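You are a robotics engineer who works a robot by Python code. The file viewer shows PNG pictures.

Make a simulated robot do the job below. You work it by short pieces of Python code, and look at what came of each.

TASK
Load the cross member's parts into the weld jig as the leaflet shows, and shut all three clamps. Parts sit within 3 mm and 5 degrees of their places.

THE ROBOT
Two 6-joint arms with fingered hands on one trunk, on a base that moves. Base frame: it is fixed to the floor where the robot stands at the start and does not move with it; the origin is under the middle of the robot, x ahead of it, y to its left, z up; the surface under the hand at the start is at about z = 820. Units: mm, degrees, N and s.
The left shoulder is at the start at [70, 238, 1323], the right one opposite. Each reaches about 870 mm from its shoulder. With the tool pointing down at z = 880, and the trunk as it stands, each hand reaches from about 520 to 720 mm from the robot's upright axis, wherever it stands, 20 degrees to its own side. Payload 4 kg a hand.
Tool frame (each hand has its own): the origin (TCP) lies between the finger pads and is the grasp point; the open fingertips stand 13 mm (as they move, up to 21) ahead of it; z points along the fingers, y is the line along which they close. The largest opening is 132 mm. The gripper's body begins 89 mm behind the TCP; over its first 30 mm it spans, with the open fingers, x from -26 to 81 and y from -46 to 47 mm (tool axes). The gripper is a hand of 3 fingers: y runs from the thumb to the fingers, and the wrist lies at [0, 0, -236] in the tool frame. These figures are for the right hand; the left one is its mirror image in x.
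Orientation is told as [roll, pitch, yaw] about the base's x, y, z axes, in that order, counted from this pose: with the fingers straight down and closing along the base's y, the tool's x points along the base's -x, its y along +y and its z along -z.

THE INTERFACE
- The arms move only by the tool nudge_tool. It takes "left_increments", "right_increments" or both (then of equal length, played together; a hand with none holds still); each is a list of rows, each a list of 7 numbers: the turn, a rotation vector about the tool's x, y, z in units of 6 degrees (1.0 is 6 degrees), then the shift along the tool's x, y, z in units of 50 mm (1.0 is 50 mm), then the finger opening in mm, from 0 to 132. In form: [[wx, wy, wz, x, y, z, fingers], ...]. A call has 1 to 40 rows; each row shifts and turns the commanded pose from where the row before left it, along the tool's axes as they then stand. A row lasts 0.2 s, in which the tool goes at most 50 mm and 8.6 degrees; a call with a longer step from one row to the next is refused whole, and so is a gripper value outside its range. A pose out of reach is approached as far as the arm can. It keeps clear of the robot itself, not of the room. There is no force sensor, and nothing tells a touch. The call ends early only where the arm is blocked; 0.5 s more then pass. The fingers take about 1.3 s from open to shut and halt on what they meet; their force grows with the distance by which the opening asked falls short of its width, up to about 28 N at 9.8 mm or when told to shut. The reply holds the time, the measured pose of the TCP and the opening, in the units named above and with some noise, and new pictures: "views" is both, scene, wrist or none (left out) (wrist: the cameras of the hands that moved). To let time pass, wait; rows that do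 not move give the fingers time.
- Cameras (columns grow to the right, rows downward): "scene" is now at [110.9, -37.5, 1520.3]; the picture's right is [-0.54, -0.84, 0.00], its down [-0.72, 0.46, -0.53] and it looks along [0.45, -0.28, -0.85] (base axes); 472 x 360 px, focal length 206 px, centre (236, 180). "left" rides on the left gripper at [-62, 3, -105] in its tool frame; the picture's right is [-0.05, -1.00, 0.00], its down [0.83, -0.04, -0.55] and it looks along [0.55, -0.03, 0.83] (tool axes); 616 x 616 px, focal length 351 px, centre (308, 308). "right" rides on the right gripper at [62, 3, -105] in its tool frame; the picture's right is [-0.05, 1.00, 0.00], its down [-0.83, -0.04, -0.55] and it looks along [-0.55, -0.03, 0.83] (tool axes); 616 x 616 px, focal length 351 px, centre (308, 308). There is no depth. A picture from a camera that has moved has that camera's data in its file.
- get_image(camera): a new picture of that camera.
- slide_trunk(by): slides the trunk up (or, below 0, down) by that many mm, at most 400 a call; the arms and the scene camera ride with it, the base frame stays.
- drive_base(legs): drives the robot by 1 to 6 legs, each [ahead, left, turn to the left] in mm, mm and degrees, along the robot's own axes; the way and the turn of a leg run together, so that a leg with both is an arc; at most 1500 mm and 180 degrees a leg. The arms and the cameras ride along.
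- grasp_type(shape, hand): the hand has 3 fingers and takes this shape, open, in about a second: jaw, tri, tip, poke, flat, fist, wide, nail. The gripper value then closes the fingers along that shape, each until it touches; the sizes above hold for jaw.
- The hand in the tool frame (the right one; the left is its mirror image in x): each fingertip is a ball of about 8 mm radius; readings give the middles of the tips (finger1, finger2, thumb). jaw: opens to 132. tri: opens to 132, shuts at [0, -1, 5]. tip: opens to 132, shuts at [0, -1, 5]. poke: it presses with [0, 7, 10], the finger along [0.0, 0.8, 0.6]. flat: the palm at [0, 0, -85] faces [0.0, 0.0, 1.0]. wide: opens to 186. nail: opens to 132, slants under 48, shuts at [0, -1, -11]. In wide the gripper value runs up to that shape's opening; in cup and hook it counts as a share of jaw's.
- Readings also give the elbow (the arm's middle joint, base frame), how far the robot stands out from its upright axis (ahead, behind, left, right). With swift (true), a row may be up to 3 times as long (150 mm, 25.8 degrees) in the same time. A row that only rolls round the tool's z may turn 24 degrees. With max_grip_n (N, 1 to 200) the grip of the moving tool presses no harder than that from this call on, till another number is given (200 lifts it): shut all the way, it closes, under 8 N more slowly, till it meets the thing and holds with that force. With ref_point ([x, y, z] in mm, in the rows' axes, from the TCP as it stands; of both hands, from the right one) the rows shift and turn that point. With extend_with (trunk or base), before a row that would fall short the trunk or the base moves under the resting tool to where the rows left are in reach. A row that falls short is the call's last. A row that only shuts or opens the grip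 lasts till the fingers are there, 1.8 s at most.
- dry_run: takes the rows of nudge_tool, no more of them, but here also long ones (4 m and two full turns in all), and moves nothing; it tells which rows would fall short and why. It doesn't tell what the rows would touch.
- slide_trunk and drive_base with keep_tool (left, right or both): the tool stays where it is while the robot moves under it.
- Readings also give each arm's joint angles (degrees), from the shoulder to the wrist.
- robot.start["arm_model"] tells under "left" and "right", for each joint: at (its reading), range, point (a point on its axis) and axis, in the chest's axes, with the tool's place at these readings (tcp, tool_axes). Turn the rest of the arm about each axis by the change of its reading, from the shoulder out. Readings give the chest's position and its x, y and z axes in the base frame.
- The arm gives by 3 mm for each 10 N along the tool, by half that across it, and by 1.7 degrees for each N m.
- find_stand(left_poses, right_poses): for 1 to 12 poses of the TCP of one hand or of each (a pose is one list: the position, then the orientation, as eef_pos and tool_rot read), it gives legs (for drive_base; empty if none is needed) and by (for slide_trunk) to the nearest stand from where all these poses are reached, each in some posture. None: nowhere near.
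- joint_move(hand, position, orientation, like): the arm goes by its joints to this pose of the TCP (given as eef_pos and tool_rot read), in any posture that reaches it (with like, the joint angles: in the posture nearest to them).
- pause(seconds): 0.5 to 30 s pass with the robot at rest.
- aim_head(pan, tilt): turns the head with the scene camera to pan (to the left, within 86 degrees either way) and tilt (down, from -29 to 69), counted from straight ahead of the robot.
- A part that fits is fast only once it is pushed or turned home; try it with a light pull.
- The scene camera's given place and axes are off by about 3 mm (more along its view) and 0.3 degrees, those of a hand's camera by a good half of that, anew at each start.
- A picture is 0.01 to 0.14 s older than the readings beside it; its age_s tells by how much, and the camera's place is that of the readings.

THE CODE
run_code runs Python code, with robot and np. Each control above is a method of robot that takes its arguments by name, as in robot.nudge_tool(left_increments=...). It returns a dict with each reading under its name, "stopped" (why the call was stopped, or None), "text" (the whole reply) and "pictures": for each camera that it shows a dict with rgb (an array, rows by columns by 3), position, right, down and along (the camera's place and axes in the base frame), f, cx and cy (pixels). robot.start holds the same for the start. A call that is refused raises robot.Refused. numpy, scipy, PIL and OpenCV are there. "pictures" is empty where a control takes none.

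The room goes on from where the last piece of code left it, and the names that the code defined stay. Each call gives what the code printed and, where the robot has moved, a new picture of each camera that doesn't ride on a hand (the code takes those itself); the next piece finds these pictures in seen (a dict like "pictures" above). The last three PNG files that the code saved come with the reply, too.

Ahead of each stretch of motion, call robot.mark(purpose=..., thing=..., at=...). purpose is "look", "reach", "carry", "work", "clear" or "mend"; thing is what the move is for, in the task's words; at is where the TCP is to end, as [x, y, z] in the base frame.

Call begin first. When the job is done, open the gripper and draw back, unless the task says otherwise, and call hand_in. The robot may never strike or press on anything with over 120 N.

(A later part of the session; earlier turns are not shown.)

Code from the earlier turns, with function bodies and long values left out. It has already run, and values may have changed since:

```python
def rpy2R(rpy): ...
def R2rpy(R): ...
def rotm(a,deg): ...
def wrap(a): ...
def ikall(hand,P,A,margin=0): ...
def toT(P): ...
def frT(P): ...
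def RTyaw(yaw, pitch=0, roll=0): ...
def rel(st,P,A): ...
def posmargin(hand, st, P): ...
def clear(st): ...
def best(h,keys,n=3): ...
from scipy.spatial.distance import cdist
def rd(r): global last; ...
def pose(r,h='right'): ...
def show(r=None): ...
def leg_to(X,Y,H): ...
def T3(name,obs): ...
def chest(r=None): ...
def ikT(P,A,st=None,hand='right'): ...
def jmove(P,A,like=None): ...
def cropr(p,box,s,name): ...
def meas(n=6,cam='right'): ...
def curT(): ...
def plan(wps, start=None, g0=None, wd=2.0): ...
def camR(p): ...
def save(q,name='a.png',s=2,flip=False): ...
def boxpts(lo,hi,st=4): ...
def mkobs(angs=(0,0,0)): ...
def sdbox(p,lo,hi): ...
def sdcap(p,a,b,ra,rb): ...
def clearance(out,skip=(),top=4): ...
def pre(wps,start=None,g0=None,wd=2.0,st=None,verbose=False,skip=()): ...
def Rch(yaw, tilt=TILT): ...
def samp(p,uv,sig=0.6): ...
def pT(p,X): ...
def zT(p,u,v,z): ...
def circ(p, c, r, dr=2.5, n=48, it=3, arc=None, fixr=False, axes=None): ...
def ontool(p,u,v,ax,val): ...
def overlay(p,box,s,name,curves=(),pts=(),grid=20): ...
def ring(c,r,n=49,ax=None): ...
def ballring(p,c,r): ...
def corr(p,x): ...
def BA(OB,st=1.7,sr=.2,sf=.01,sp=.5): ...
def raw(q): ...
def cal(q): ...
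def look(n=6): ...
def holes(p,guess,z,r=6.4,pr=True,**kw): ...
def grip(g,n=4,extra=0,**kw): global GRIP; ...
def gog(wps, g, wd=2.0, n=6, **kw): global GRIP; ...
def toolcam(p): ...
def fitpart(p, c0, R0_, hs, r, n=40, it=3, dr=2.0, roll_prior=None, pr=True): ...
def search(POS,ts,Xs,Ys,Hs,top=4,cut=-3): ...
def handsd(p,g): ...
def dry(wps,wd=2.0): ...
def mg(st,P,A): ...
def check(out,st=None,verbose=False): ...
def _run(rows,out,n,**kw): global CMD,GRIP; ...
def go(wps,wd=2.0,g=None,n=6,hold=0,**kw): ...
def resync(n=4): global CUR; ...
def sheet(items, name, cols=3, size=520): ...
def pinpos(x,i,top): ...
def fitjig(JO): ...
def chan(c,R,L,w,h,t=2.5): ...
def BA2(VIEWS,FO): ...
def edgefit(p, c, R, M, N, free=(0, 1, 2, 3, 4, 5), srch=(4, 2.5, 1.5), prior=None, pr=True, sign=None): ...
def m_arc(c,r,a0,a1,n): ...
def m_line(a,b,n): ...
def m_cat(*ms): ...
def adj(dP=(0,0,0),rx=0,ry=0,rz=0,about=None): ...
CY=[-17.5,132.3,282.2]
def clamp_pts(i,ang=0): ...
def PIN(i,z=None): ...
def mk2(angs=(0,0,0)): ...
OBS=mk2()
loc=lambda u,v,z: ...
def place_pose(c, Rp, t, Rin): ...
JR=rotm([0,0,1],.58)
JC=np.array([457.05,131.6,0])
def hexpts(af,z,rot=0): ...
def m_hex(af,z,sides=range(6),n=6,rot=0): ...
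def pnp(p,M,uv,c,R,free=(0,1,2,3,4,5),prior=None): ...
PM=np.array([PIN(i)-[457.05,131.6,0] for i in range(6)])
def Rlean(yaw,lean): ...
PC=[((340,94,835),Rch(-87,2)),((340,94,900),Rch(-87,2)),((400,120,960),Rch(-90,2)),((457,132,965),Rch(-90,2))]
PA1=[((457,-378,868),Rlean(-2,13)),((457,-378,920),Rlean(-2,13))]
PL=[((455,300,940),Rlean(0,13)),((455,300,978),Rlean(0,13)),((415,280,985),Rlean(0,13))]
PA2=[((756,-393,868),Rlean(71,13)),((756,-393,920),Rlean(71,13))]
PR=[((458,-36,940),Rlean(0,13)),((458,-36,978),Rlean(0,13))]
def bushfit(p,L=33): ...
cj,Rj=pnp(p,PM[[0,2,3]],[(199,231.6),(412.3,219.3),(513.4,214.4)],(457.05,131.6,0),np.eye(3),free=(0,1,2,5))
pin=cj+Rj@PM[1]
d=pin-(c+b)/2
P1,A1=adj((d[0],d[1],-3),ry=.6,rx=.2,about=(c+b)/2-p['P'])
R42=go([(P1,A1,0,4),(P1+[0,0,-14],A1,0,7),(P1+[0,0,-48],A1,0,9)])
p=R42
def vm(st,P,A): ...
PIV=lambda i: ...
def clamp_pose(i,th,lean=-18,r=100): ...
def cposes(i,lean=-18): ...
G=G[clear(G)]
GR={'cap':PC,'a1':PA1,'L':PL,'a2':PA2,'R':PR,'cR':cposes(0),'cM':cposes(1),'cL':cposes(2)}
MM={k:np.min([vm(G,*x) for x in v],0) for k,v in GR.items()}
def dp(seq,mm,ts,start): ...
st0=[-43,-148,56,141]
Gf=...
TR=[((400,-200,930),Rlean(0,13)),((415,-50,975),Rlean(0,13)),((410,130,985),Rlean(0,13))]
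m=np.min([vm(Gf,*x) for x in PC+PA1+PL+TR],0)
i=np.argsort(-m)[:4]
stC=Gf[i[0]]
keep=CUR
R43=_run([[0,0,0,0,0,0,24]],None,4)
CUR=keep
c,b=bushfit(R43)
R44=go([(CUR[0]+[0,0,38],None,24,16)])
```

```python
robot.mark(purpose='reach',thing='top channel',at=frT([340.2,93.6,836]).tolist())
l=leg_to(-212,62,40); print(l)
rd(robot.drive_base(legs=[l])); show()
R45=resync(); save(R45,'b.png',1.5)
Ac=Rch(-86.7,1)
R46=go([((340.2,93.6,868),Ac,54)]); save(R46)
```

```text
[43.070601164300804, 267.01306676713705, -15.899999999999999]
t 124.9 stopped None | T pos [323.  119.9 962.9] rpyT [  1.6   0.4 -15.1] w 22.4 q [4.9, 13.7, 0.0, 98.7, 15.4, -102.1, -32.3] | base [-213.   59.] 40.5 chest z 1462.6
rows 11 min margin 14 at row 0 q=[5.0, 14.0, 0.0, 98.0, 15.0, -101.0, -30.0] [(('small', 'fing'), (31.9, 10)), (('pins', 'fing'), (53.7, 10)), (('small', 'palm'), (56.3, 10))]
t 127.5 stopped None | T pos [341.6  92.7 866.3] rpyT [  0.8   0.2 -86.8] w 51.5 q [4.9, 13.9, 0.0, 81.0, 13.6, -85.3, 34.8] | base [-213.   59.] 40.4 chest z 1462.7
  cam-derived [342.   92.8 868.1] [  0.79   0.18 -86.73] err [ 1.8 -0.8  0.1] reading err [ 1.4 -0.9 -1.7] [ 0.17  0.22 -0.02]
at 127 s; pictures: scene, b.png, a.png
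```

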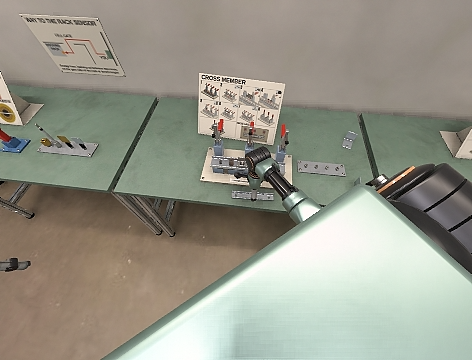

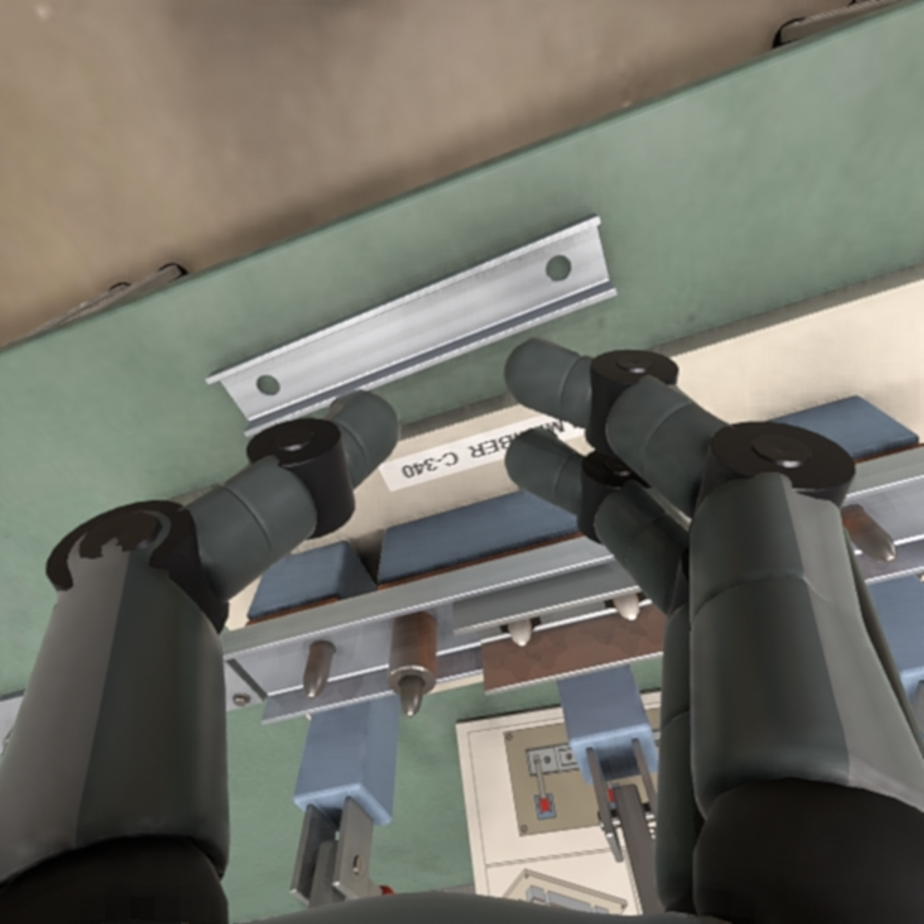

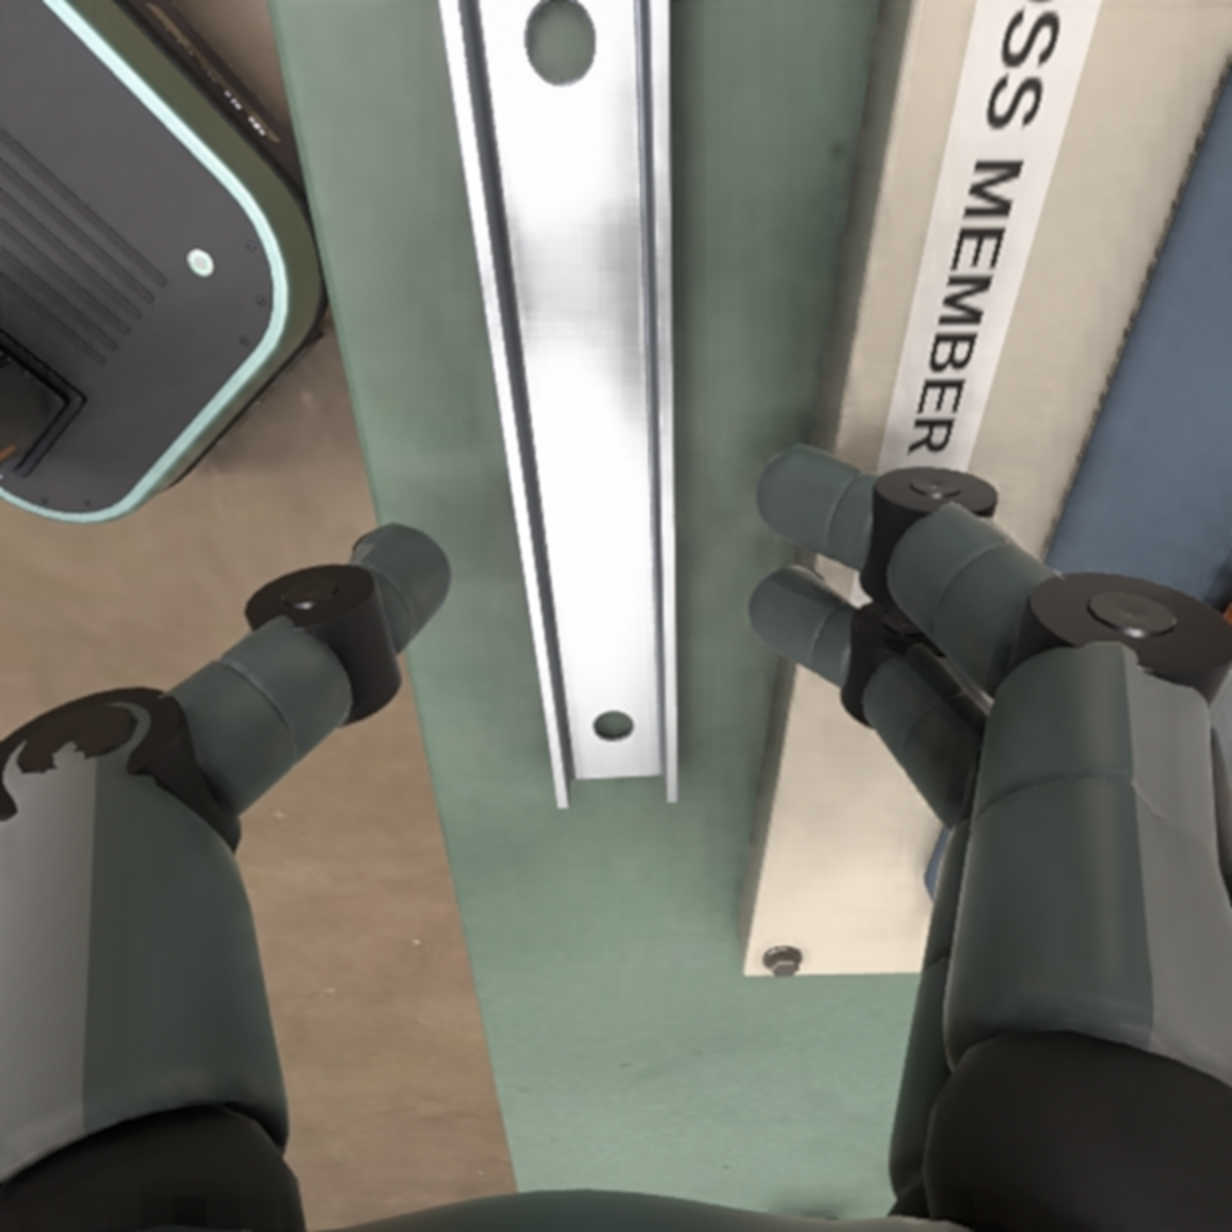

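```python
p=R46
for z in (824,825,826):
    h=holes(p,[zT(p,280,21,z),zT(p,306.7,362.3,z)],z,6.2,pr=z==825); print(z,np.linalg.norm(h[0]-h[1]).round(2),h.mean(0).round(2),np.degrees(np.arctan2(*(h[0]-h[1])[[1,0]]))-90)
h=holes(p,[zT(p,280,21,825),zT(p,306.7,362.3,825)],825,6.2,pr=False); c=h.mean(0); R=rotm([0,0,1],np.degrees(np.arctan2(*(h[0]-h[1])[[1,0]]))-90)
loc=lambda u,v,z:((zT(p,u,v,c[2]+z)-c)@R).round(1)
print('web end',loc(288,389.5,0),loc(330,387.3,0))
for z in (9,10,11,12,13): print(z,loc(278.5,404,z),loc(284,403.7,z),loc(333.5,401,z),loc(338.7,400.7,z),loc(220,2,z),loc(335,2,z))
print('plate edge',zT(p,372.5,487,840),zT(p,458,2,840))
sheet([(p,(308,380),40),(p,(280,45),70)],'a.png',cols=2,size=700)
```

```text
824 151.21 [339.98  92.41 824.  ] 3.6189756433038127
   [335.25 167.77 825.  ] r 5.77 e 0.07
   [344.72  17.87 825.  ] r 5.55 e 0.12
825 150.2 [339.99  92.82 825.  ] 3.6171024606981916
826 149.18 [340.    93.22 826.  ] 3.618858417123249
web end [-12.4 -95.3   0. ] [ 12.7 -95.4   0. ]
9 [-17.8 -97.3   9. ] [-14.6 -97.3   9. ] [ 14.  -97.2   9. ] [ 17.  -97.2   9. ] [-17.3  79.6   9. ] [17.2 77.7  9. ]
10 [-17.6 -96.2  10. ] [-14.5 -96.2  10. ] [ 13.9 -96.1  10. ] [ 16.9 -96.1  10. ] [-17.1  79.4  10. ] [17.1 77.6 10. ]
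11 [-17.5 -95.   11. ] [-14.3 -95.   11. ] [ 13.9 -95.   11. ] [ 16.8 -94.9  11. ] [-16.9  79.3  11. ] [17.  77.5 11. ]
12 [-17.3 -93.9  12. ] [-14.2 -93.9  12. ] [ 13.8 -93.8  12. ] [ 16.7 -93.8  12. ] [-16.8  79.2  12. ] [17.  77.4 12. ]
13 [-17.1 -92.8  13. ] [-14.  -92.8  13. ] [ 13.8 -92.7  13. ] [ 16.7 -92.7  13. ] [-16.6  79.   13. ] [16.9 77.2 13. ]
plate edge [390.32441658 -83.20891813 840.        ] [387.45216318 171.03608702 840.        ]
at 127 s; pictures: a.png
```

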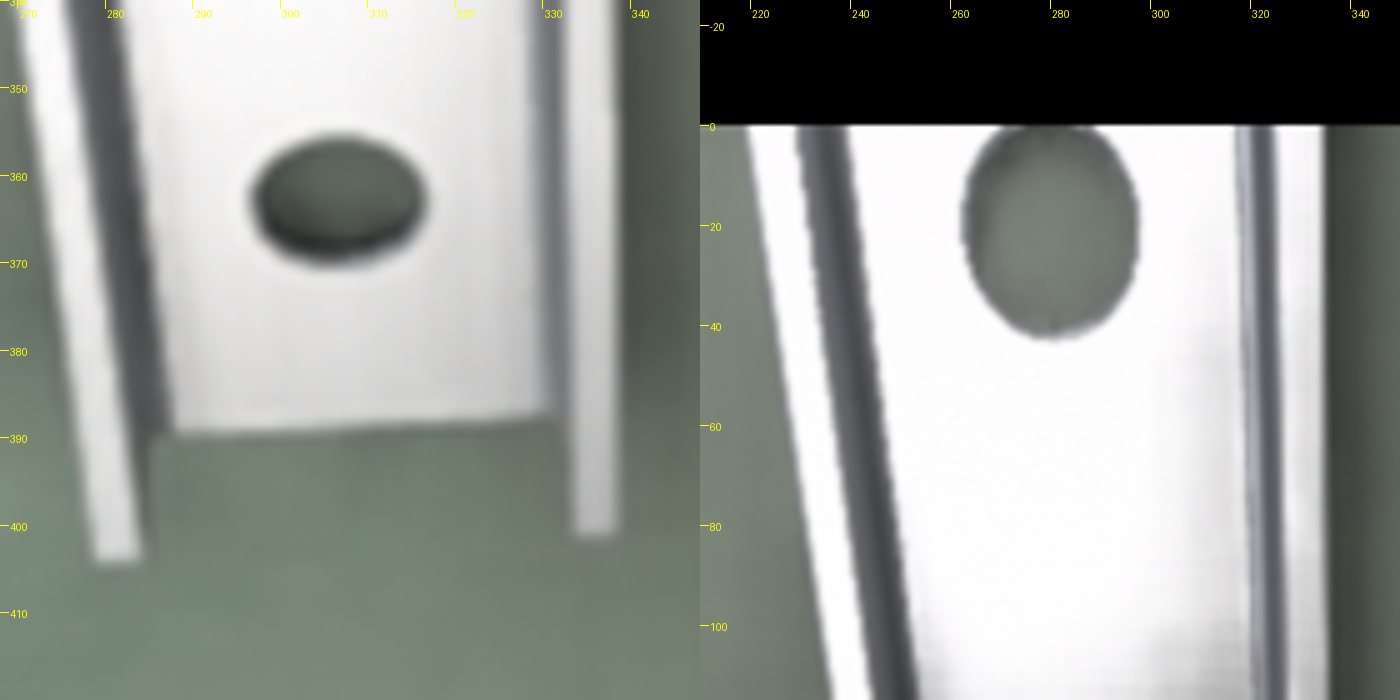

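```python
P1,A1=adj((-1.7,.1,-32.1),rz=.35,ry=-1.2)
R47=go([(P1+[0,0,18],A1,46,14),(P1,A1,46,9)],g=0,max_grip_n=200); p=R47; print(p['tips'].tolist())
MC=m_cat(m_arc((0,75,0),5.8,150,390,20),m_arc((0,-75,0),5.6,-10,190,16),m_line((-11,-95,0),(11,-95,0),8),
   *[m_line((x,-93,11),(x,72,11),24) for x in (-17.05,-14.05,14.05,17.05)],m_line((-16.6,-95,11),(-14.5,-95,11),3),m_line((14.5,-95,11),(16.6,-95,11),3))
c0,R0c=edgefit(R46,c,R,*MC,srch=(2,1.5))
c,R=edgefit(p,p['P']+p['A']@[0,-.4,10.8],R0c,*MC,srch=(6,3,2,1.5)); C_t=(c-p['P'])@p['A']; C_R=p['A'].T@R; print(C_t)
overlay(p,(130,0,480,500),2.6,'a.png',pts=c+MC[0][::2]@R.T)
```

```text
rows 6 min margin 31 at row 0 q=[5.0, 13.0, 0.0, 80.0, 13.0, -84.0, 35.0] [(('small', 'fing'), (32.0, 0)), (('small', 'palm'), (50.3, 5)), (('pins', 'fing'), (53.6, 0))]
t 131.0 stopped None | T pos [337.9  91.7 834.9] rpyT [  2.    0.2 -86.4] w 30.2 q [4.9, 12.2, 0.0, 75.4, 11.3, -78.8, 33.7] | base [-213.   59.] 40.4 chest z 1462.7
  cam-derived [338.   92.8 836.1] [ 1.880e+00  2.000e-02 -8.649e+01] err [-1.3 -0.5  0.5] reading err [-1.3 -1.6 -0.6] [-0.04  0.18 -0.1 ]
[[11.8, 23.7, 5.0], [-12.0, 23.5, 4.7], [0.5, -21.9, 3.2]]
fit [339.99  92.96 825.09] [-0.2  -0.44  3.62] n 146 / 146 med px 0.26
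fit [338.29  93.51 825.21] [-0.45  0.06  3.46] n 128 / 146 med px 0.25
[ 0.66888108  0.01437321 10.85205337]
at 131 s; pictures: scene, a.png
```

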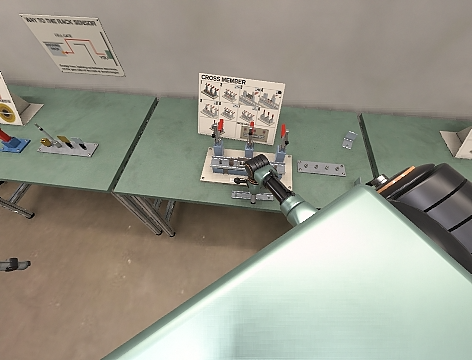

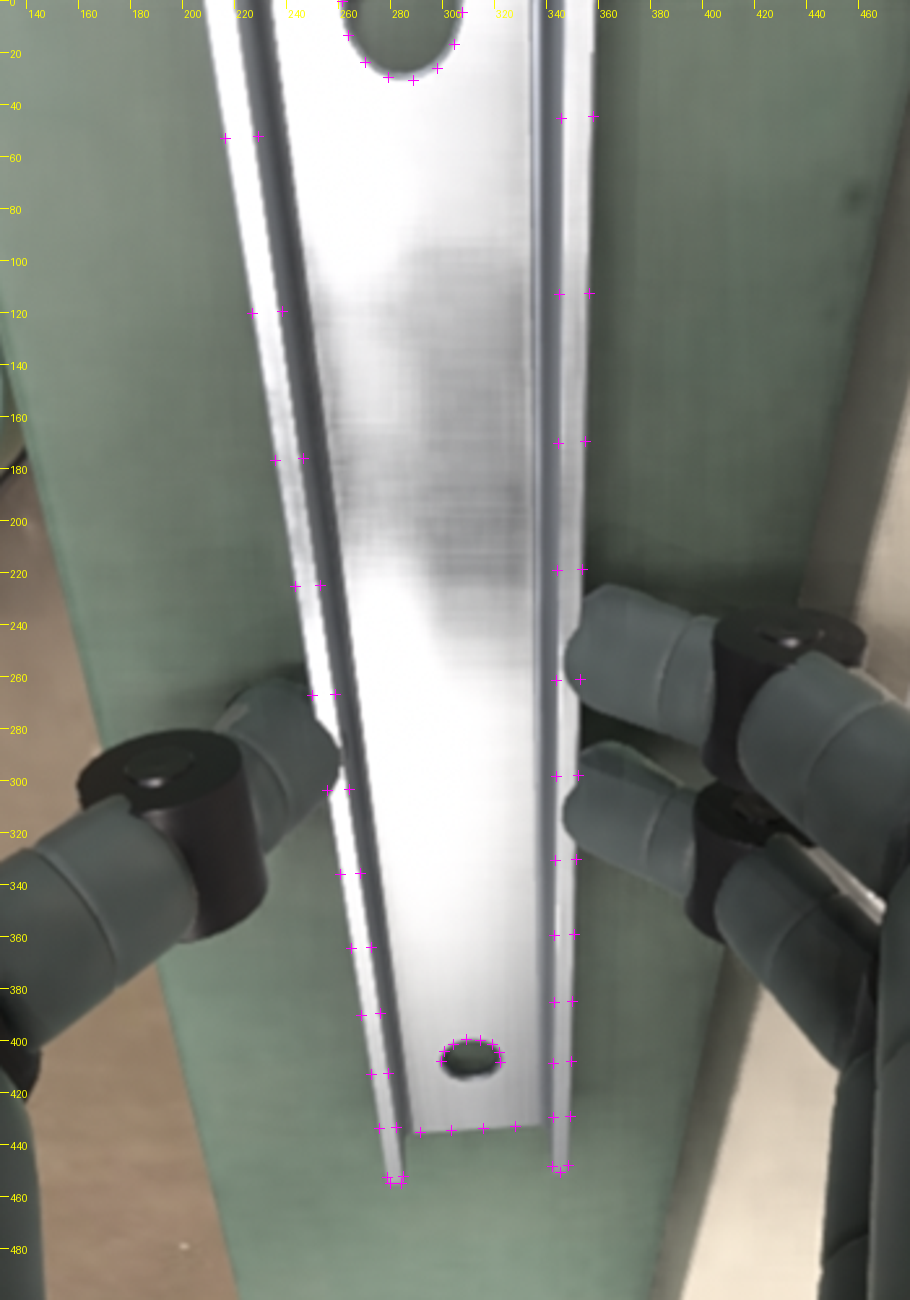

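```python
HELD=(C_t,C_R,((-17,-95,-3),(17,95,11)),32)
P1,A1=place_pose(JC+[0,0,948.5],JR@rotm([1,0,0],-.4),C_t,C_R); print(P1,R2rpy(A1))
robot.mark(purpose='carry',thing='top channel',at=frT(P1-[0,0,18]).tolist())
W=[(CUR[0]+[0,0,25],None,0,14),((372,112,925),A1,0,35),((405,128,964),A1,0,30),(P1+[-5,0,3.5],A1,0,22),(P1,A1,0,6)]
R48=go(W); p=R48
c,R=edgefit(p,p['P']+p['A']@C_t,p['A']@C_R,*MC,srch=(5,3,2,1.5)); print(((c-p['P'])@p['A']).round(2))
overlay(p,(130,0,500,520),2.6,'a.png',[(ring(PIN(i),1.7),(0,255,255)) for i in range(6)],pts=c+MC[0][::3]@R.T)
```

```text
[456.67479745 130.9120091  959.3443793 ] [ 1.94559082e+00  7.87910534e-02 -8.93656136e+01]
rows 11 min margin 18 at row 6 q=[18.0, 16.0, 0.0, 80.0, 14.0, -97.0, 37.0] [(('pins', 'part'), (3.8, 10)), (('clampM', 'fing'), (7.1, 10)), (('clampM', 'palm'), (10.2, 10))]
t 133.7 stopped None | T pos [456.5 131.7 959.3] rpyT [  2.1  -0.1 -88.9] w 30.2 q [26.5, 16.9, 0.0, 67.3, 14.1, -92.7, 32.7] | base [-213.   59.] 40.4 chest z 1461.7
  cam-derived [457.5 132.  960.1] [ 2.070e+00  6.000e-02 -8.896e+01] err [0.8 1.1 0.8] reading err [-0.1  0.7 -0. ] [-0.02 -0.12  0.4 ]
fit [457.94 132.72 950.13] [ 0.21 -0.8   0.99] n 110 / 146 med px 0.31
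[0.67 0.08 9.98]
at 134 s; pictures: scene, a.png
```

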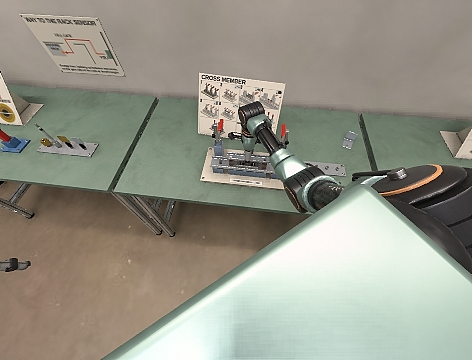

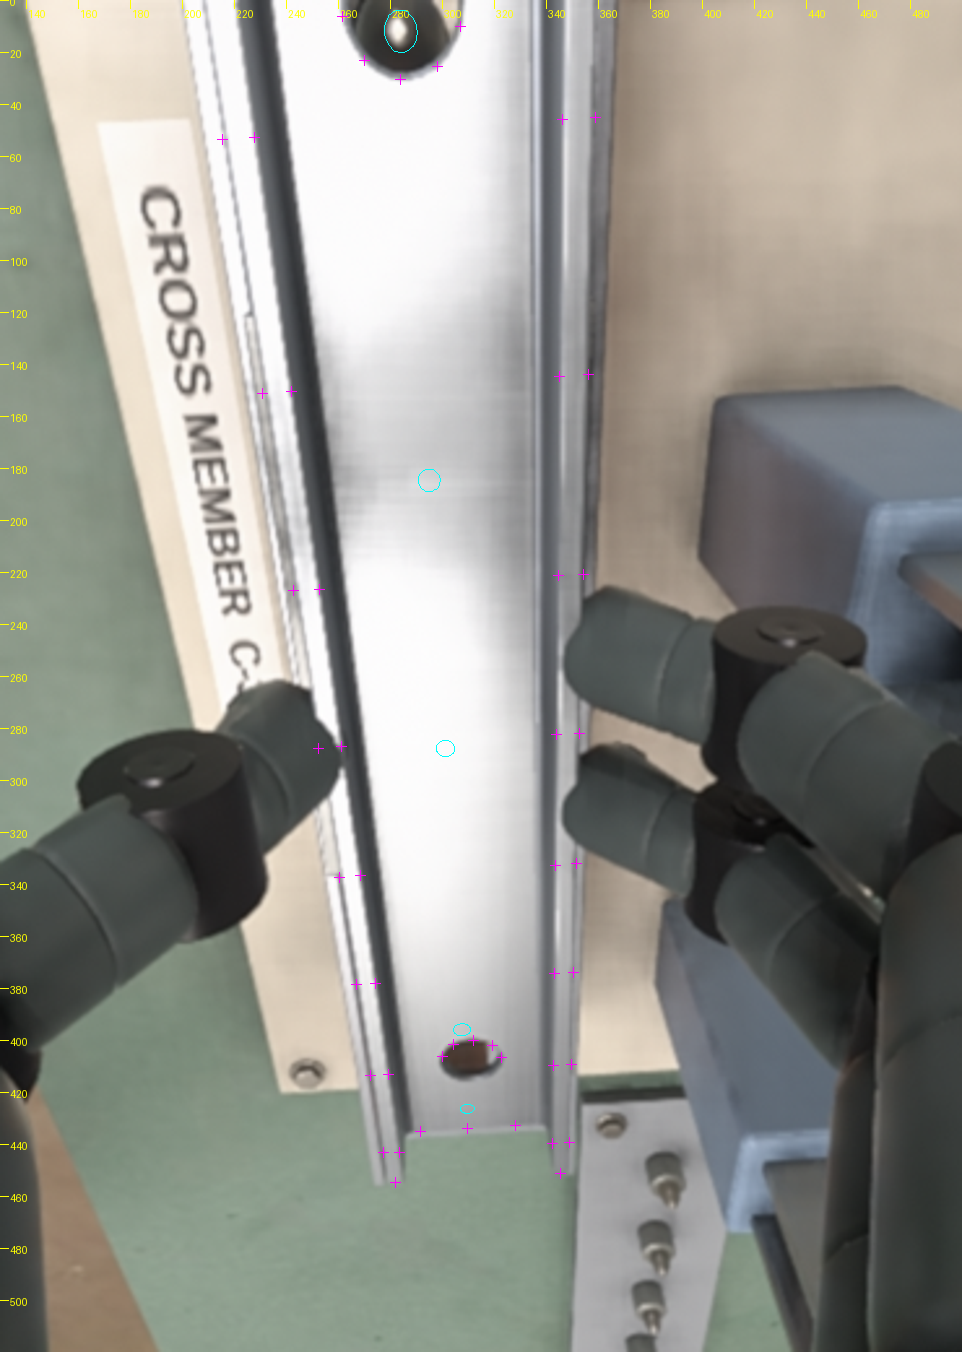

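```python
pin5=zT(p,283,11.3,941.2); h5=c+R[:,1]*75; print(pin5,h5)
P1,A1=adj((-1.1,-1.1,-2.5),rz=-.4,rx=-.3,about=c-p['P'])
R49=go([(P1,A1,0,3),(P1+[0,0,-16.5],A1,0,5)]); p=R49
c,R=edgefit(p,p['P']+p['A']@C_t,p['A']@C_R,*MC,srch=(4,3,2,1.5)); print(((c-p['P'])@p['A']).round(2)); save(p)
```

```text
[455.96948102 206.77639741 941.2       ] [456.64285307 207.70995628 950.40310945]
rows 7 min margin 23 at row 0 q=[27.0, 17.0, 0.0, 66.0, 14.0, -92.0, 33.0] [(('pins', 'part'), (-6.9, 3)), (('small', 'fing'), (2.8, 6)), (('small', 'part'), (3.4, 6))]
t 135.4 stopped None | T pos [456.1 130.8 940.1] rpyT [  1.9  -0.1 -89.5] w 30.2 q [26.4, 16.4, 0.0, 64.0, 13.6, -89.5, 32.6] | base [-213.   59.] 40.4 chest z 1461.7
  cam-derived [456.8 131.  940.5] [  2.07   0.09 -89.52] err [1.1 0.7 0. ] reading err [ 0.4  0.6 -0.4] [ 0.38 -0.03 -0.05]
fit [457.24 131.8  929.89] [-0.2  -0.62  0.44] n 132 / 146 med px 0.26
[ 0.8   0.06 10.67]
at 135 s; pictures: scene, a.png
```

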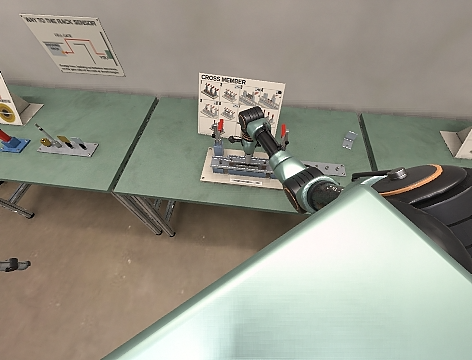

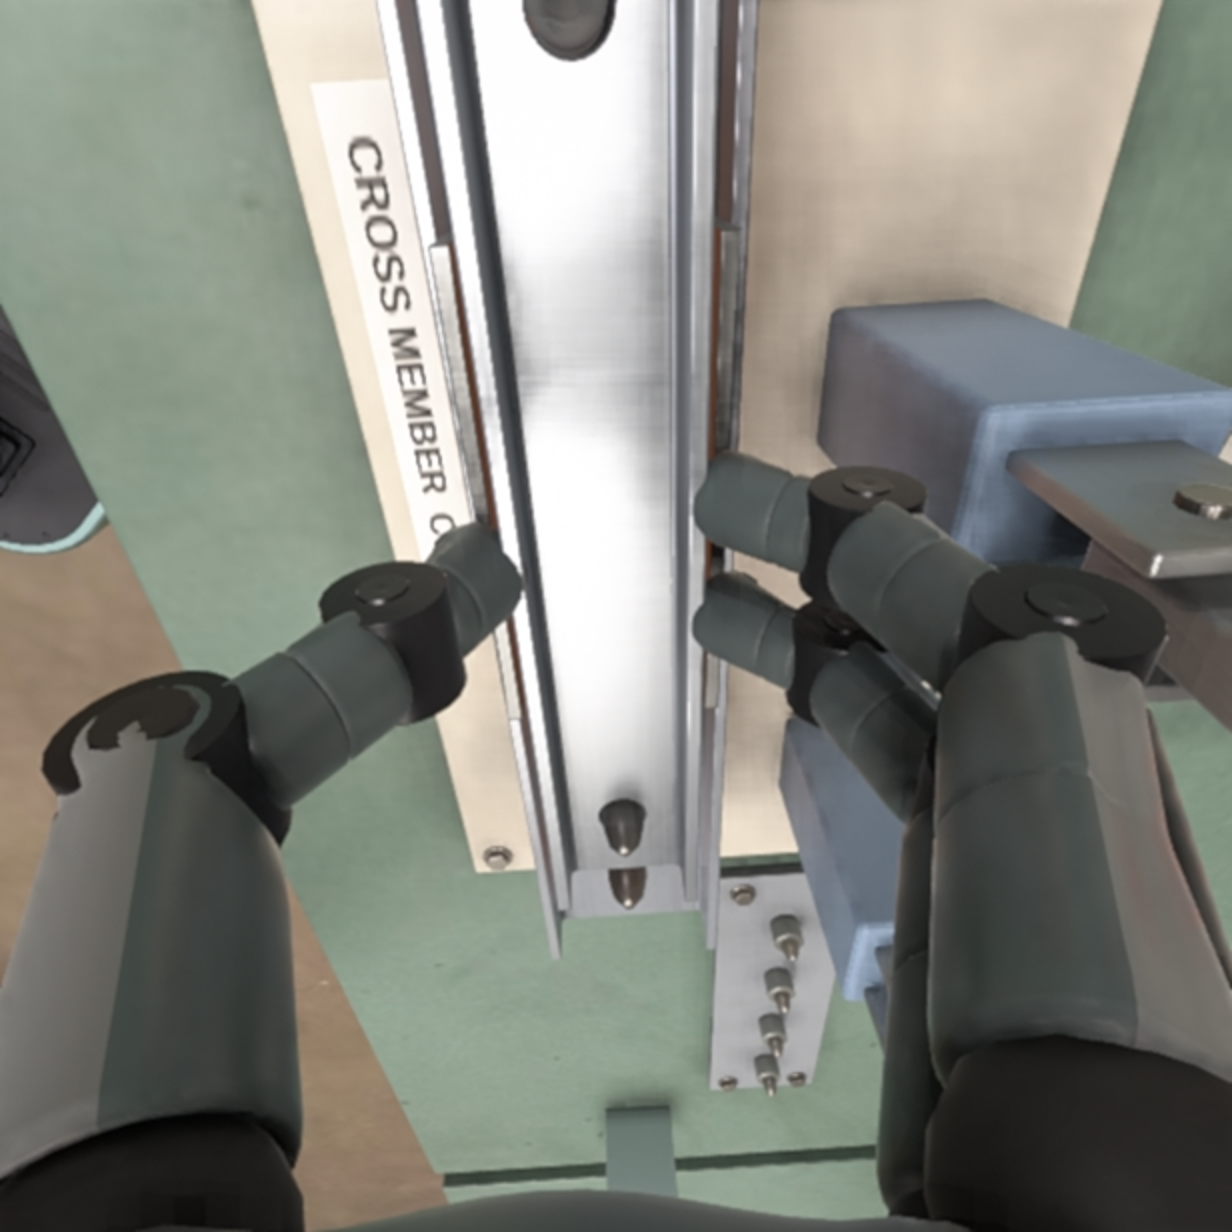

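```python
HELD=None
robot.mark(purpose='clear',thing='top channel',at=frT(CUR[0]+[0,0,22]).tolist())
keep=CUR; R50=_run([[0,0,0,0,0,0,44]],None,4); CUR=keep; p=R50
c,R=edgefit(p,p['P']+p['A']@C_t,p['A']@C_R,*MC,srch=(5,3,2,1.5)); print(((c-p['P'])@p['A']).round(2))
OBS['cap']=boxpts((440,36.6,926),(474,226.6,940),4)
OBS['a1']=np.vstack([boxpts((435,-380,822),(480,-377,876),4),boxpts((433,-442,822),(478,-378,825),6)])
Aa=Rlean(-2.4,13)
W=[(CUR[0]+[0,0,22],None,44,12),((412,100,968),Rch(-78,2),40),((405,-80,955),Rlean(-35,8),36),((445,-300,915),Aa,34),((457.3,-378.4,900)-np.array([7,0,0]),Aa,34,25)]
o=pre(W,g0=44)
robot.mark(purpose='reach',thing='first angle',at=frT([456,-378.4,868]).tolist())
R51=go(W); save(R51)
```

```text
t 136.6 stopped None | T pos [456.2 130.9 940.1] rpyT [  2.1  -0.1 -89.5] w 43.5 q [26.4, 16.4, 0.0, 63.9, 13.6, -89.4, 32.6] | base [-213.   59.] 40.4 chest z 1461.7
fit [457.11 131.91 929.19] [-0.19 -0.25  0.43] n 137 / 146 med px 0.27
[ 1.   -0.15 11.45]
rows 20 min margin 18 at row 4 q=[14.0, 23.0, 0.0, 85.0, 21.0, -97.0, 22.0] [(('cap', 'fing'), (4.2, 0)), (('small', 'fing'), (7.1, 0)), (('clampM', 'fing'), (8.1, 1)), (('clampM', 'palm'), (11.0, 0))]
rows 20 min margin 18 at row 4 q=[14.0, 23.0, 0.0, 85.0, 21.0, -97.0, 22.0] [(('cap', 'fing'), (4.2, 0)), (('small', 'fing'), (7.1, 0)), (('clampM', 'fing'), (8.1, 1))]
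t 141.2 stopped None | T pos [ 448.3 -379.2  901.3] rpyT [ -0.2 -13.1  -2.5] w 33.8 q [-28.8, 64.3, 0.0, 50.9, 91.6, -39.0, -93.9] | base [-213.   59.] 40.4 chest z 1462.9
  cam-derived [ 448.4 -380.2  901.7] [ -0.23 -13.04  -2.56] err [-1.9 -1.8  1.7] reading err [-2.  -0.8  1.3] [-0.22 -0.03 -0.21]
at 141 s; pictures: scene, a.png
```

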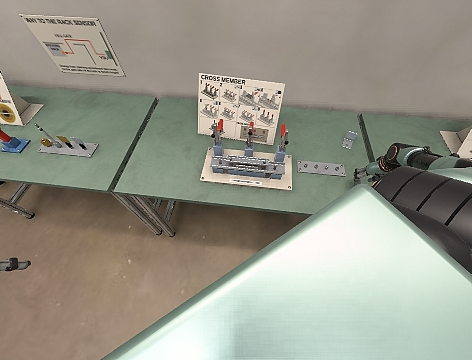

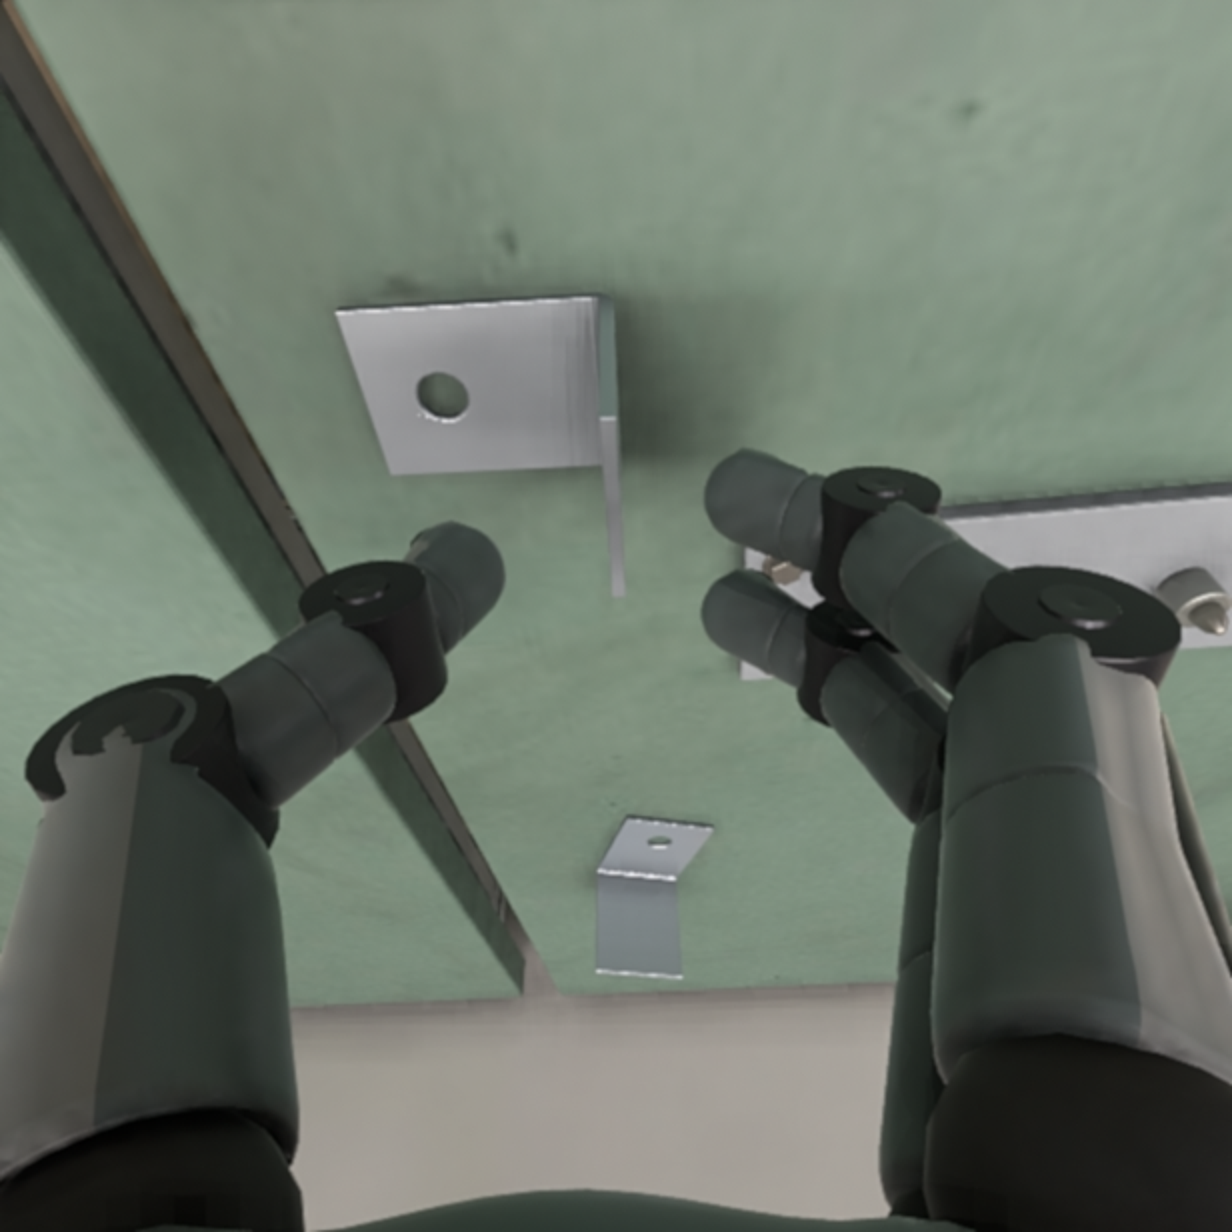

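```python
p=R51
z0=825.5
F=np.array([zT(p,u,v,z0) for u,v in [(167.7,155.7),(195.2,237.3),(300.5,232.7),(299,148.3)]]); print(F.round(1))
h,rh,e=circ(p,zT(p,221.3,198.3,z0),6,arc=(80,280)); print(h,rh,circ(p,h,6)[:2])
ya=np.degrees(np.arctan2(*((F[3]-F[0])+(F[2]-F[1]))[[1,0]]))-90; R=rotm([0,0,1],ya); print(ya,((F-h)@R).round(1))
loc=lambda u,v,z:((zT(p,u,v,z0+z)-h)@R).round(1)
for z in (48,50,52): print(z,loc(300,209,z),loc(308.3,208.7,z),loc(306,298.3,z),loc(312.3,298,z))
sheet([(p,(240,220),85)],'a.png',cols=1,size=1100)
```

```text
[[ 430.6 -441.1  825.5]
 [ 476.3 -443.2  825.5]
 [ 479.2 -384.2  825.5]
 [ 433.2 -379.9  825.5]]
[ 454.02581769 -422.13090811  825.5       ] 6.37092106760821 (array([ 454.08908162, -422.12803772,  825.5       ]), np.float64(6.431954549230115))
-2.647485084906833 [[-22.5 -20.    0. ]
 [ 23.2 -20.1   0. ]
 [ 23.4  39.    0. ]
 [-22.7  41.2   0. ]]
48 [-20.2  41.7  48. ] [-20.1  44.8  48. ] [27.1 41.5 48. ] [27.  44.5 48. ]
50 [-21.4  41.8  50. ] [-21.3  44.8  50. ] [25.  41.6 50. ] [25.  44.5 50. ]
52 [-22.6  41.8  52. ] [-22.5  44.8  52. ] [23.  41.7 52. ] [23.  44.5 52. ]
at 141 s; pictures: a.png
```

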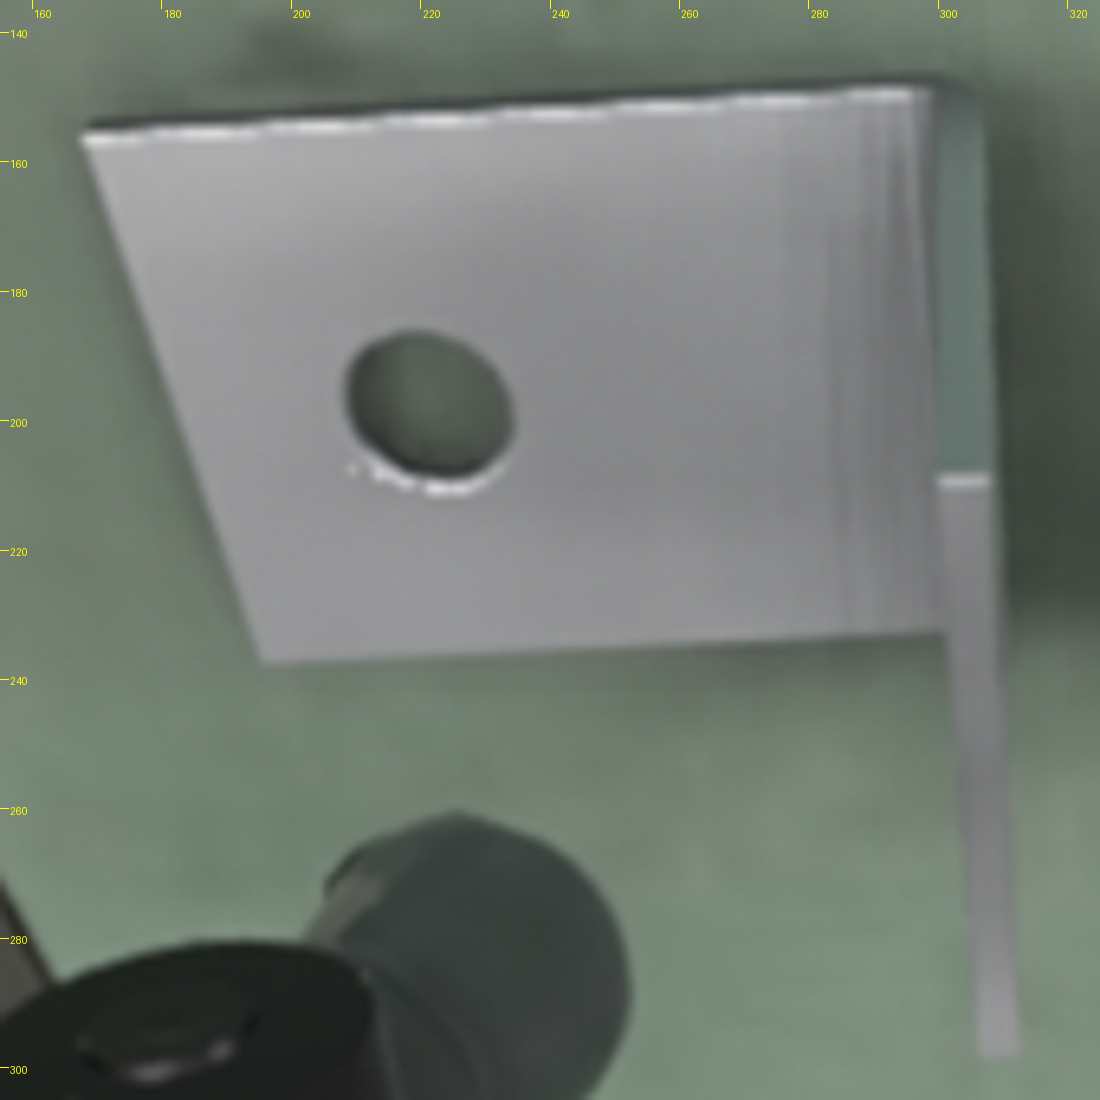

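```python
MA=m_cat(m_arc((0,0,0),6.4,60,300,20),m_line((-21,-20,0),(21,-20,0),12),m_line((23,-18,0),(23,25,0),12),m_line((-23,-18,0),(-23,38,0),14),
         m_line((-23,42,5),(-23,42,50),12),m_line((-23,45,5),(-23,45,50),12),m_line((-21,42,52),(21,42,52),10),m_line((-21,45,52),(21,45,52),10),m_line((23,42.5,52),(23,44.5,52),3),m_line((-23,42.5,52),(-23,44.5,52),3))
c0,R0a=edgefit(p,h,R,*MA,srch=(2.5,1.5))
P1,A1=adj((6.2,1.7,-32.8),rx=3.0,rz=-.1)
R52=go([(P1+[-3,0,18],A1,26,14),(P1,A1,22,9)],g=0); p=R52; print(p['tips'].tolist())
c,R=edgefit(p,c0,R0a,*MA,srch=(6,3,2,1.5)); A_t=(c-p['P'])@p['A']; A_R=p['A'].T@R; print(A_t)
overlay(p,(130,120,430,420),4,'a.png',pts=c+MA[0][::2]@R.T)
```

```text
fit [ 454.53 -422.36  825.04] [-0.05 -0.15 -2.69] n 105 / 108 med px 0.26
rows 6 min margin 27 at row 5 q=[-7.0, 55.0, 0.0, 29.0, 88.0, -45.0, -112.0] [(('a1', 'fing'), (8.1, 5)), (('a1', 'palm'), (72.3, 5)), (('a1', 'cam'), (81.9, 5))]
t 144.7 stopped None | T pos [ 454.8 -377.2  868.5] rpyT [  2.7 -12.6  -3.2] w 0.9 q [-10.2, 56.0, 0.0, 32.3, 88.4, -44.5, -110.1] | base [-213.   59.] 40.4 chest z 1462.9
  cam-derived [ 455.3 -376.9  868. ] [  2.77 -12.75  -3.24] err [-0.3  0.4  0.1] reading err [-0.8  0.1  0.6] [-0.15  0.16  0.  ]
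[[12.6, 6.8, 3.9], [-11.8, 5.8, 5.2], [-0.4, -8.5, 3.8]]
fit [ 452.37 -420.97  825.58] [ 0.21  1.04 -4.49] n 106 / 108 med px 0.25
[  9.78654946 -46.15065304  39.06538517]
at 145 s; pictures: scene, a.png
```

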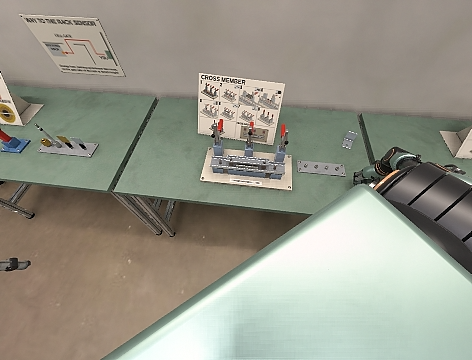

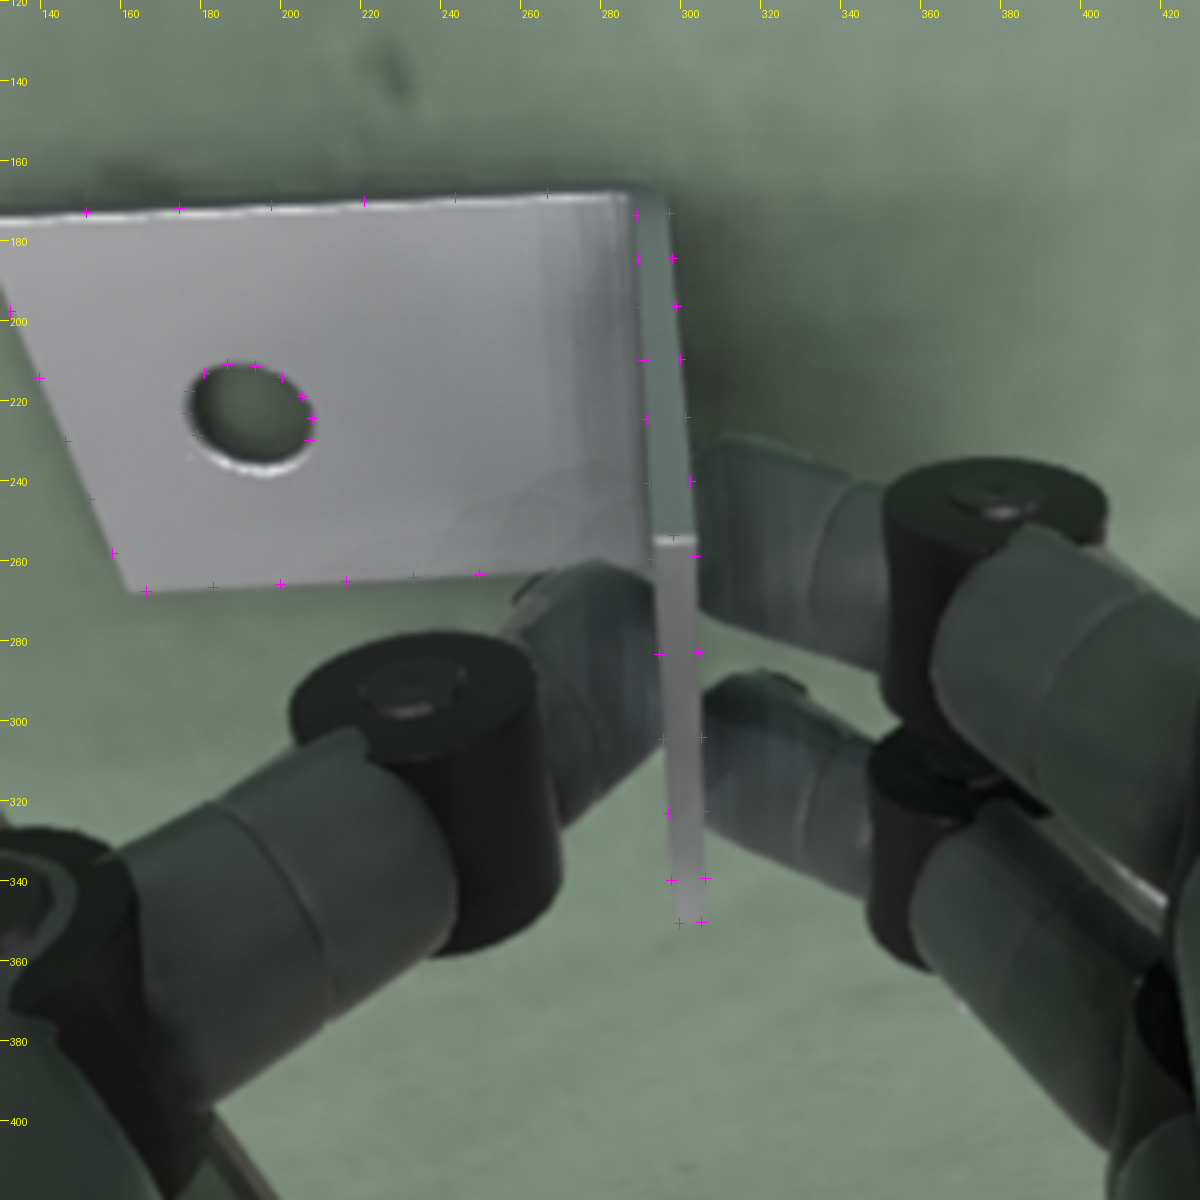

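```python
HELD=(A_t,A_R,((-23,-20,-3),(23,45,0)),3); OBS.pop('a1')
robot.mark(purpose='carry',thing='first angle',at=frT([454,300,941]).tolist())
R53=go([(CUR[0]+[0,0,15],None,0,10),(CUR[0]+[-12,25,50],None,0,25)]); p=R53
c,R=edgefit(p,p['P']+p['A']@A_t,p['A']@A_R,*MA,srch=(8,5,3,2,1.5)); A_t=(c-p['P'])@p['A']; A_R=p['A'].T@R; print(A_t)
overlay(p,(110,120,410,420),3,'a.png',pts=c+MA[0][::2]@R.T)
```

```text
rows 6 min margin 28 at row 5 q=[-38.0, 70.0, 0.0, 59.0, 99.0, -35.0, -89.0] [(('rack', 'fing'), (123.0, 0)), (('rack', 'part'), (125.1, 5)), (('rack', 'palm'), (156.8, 0))]
t 146.3 stopped None | T pos [ 442.6 -351.6  919.1] rpyT [  2.8 -13.2  -3.2] w 1.0 q [-41.2, 71.4, 0.0, 61.4, 101.7, -32.7, -88.5] | base [-213.   59.] 40.5 chest z 1462.9
  cam-derived [ 442.5 -352.8  919.4] [  2.8  -12.97  -3.24] err [-0.9 -0.7  1.3] reading err [-0.7  0.5  1.1] [-0.01 -0.22  0.  ]
fit [ 439.9  -397.13  876.89] [ 0.17  1.02 -4.57] n 106 / 108 med px 0.25
[  9.64336852 -46.33782022  39.17203223]
at 146 s; pictures: scene, a.png
```

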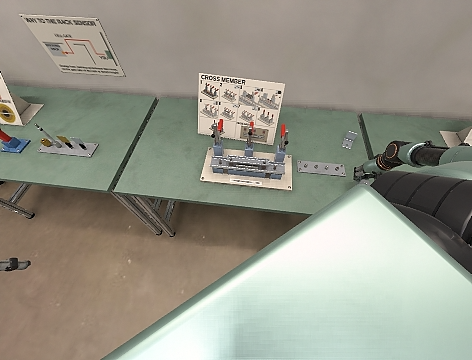

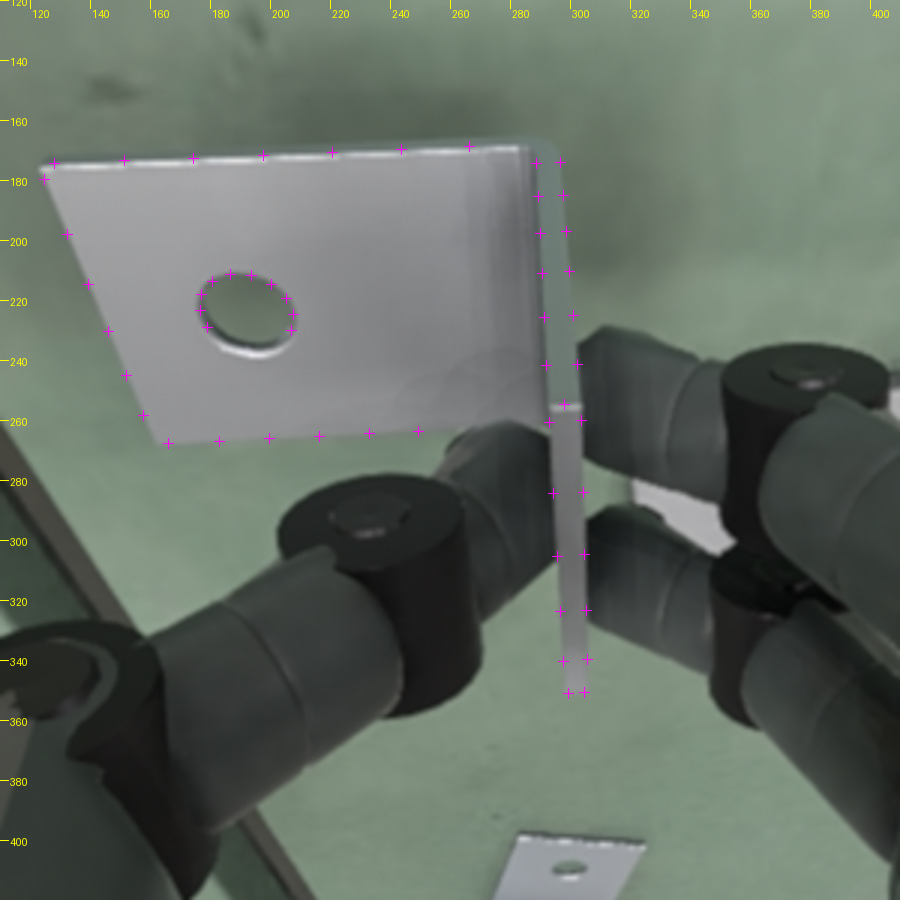

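```python
HELD=(A_t,A_R,((-23,-20,-3),(23,45,0)),3)
P1,A1=place_pose(PIN(5,928.5),JR@rotm([0,1,0],.4),A_t,A_R); print(P1,R2rpy(A1))
W=[((402,-180,955),A1,0),((398,100,972),A1,0),((405,P1[1]-5,974),A1,0),(P1+[-8,0,2],A1,0,18),(P1,A1,0,8)]
o=pre(W,wd=2.5); print(robot.dry_run(right_increments=plan(W,wd=2.5)[0])['text'][:300])
```

```text
[453.94716639 301.06845119 970.85347355] [  2.61095042 -13.58810044   1.95936152]
rows 22 min margin -99 at row 3 q=[0.0, 0.0, 0.0, 0.0, 0.0, 0.0, 0.0] [(('cap', 'part'), (3.5, 17)), (('pins', 'part'), (4.5, 21)), (('small', 'part'), (6.5, 15)), (('clampL', 'palm'), (16.6, 21))]
right hand would fall short: row 4, 5 (row 4: joint 1 at its end (1 is at the shoulder); short by 41.0 mm and 1.0 degrees; another posture of the arm reaches the last pose; with extend_with the robot looks for a place from which the rows are in reach)
right fingertips at the last pose, as now bent (
at 146 s; pictures: scene
```

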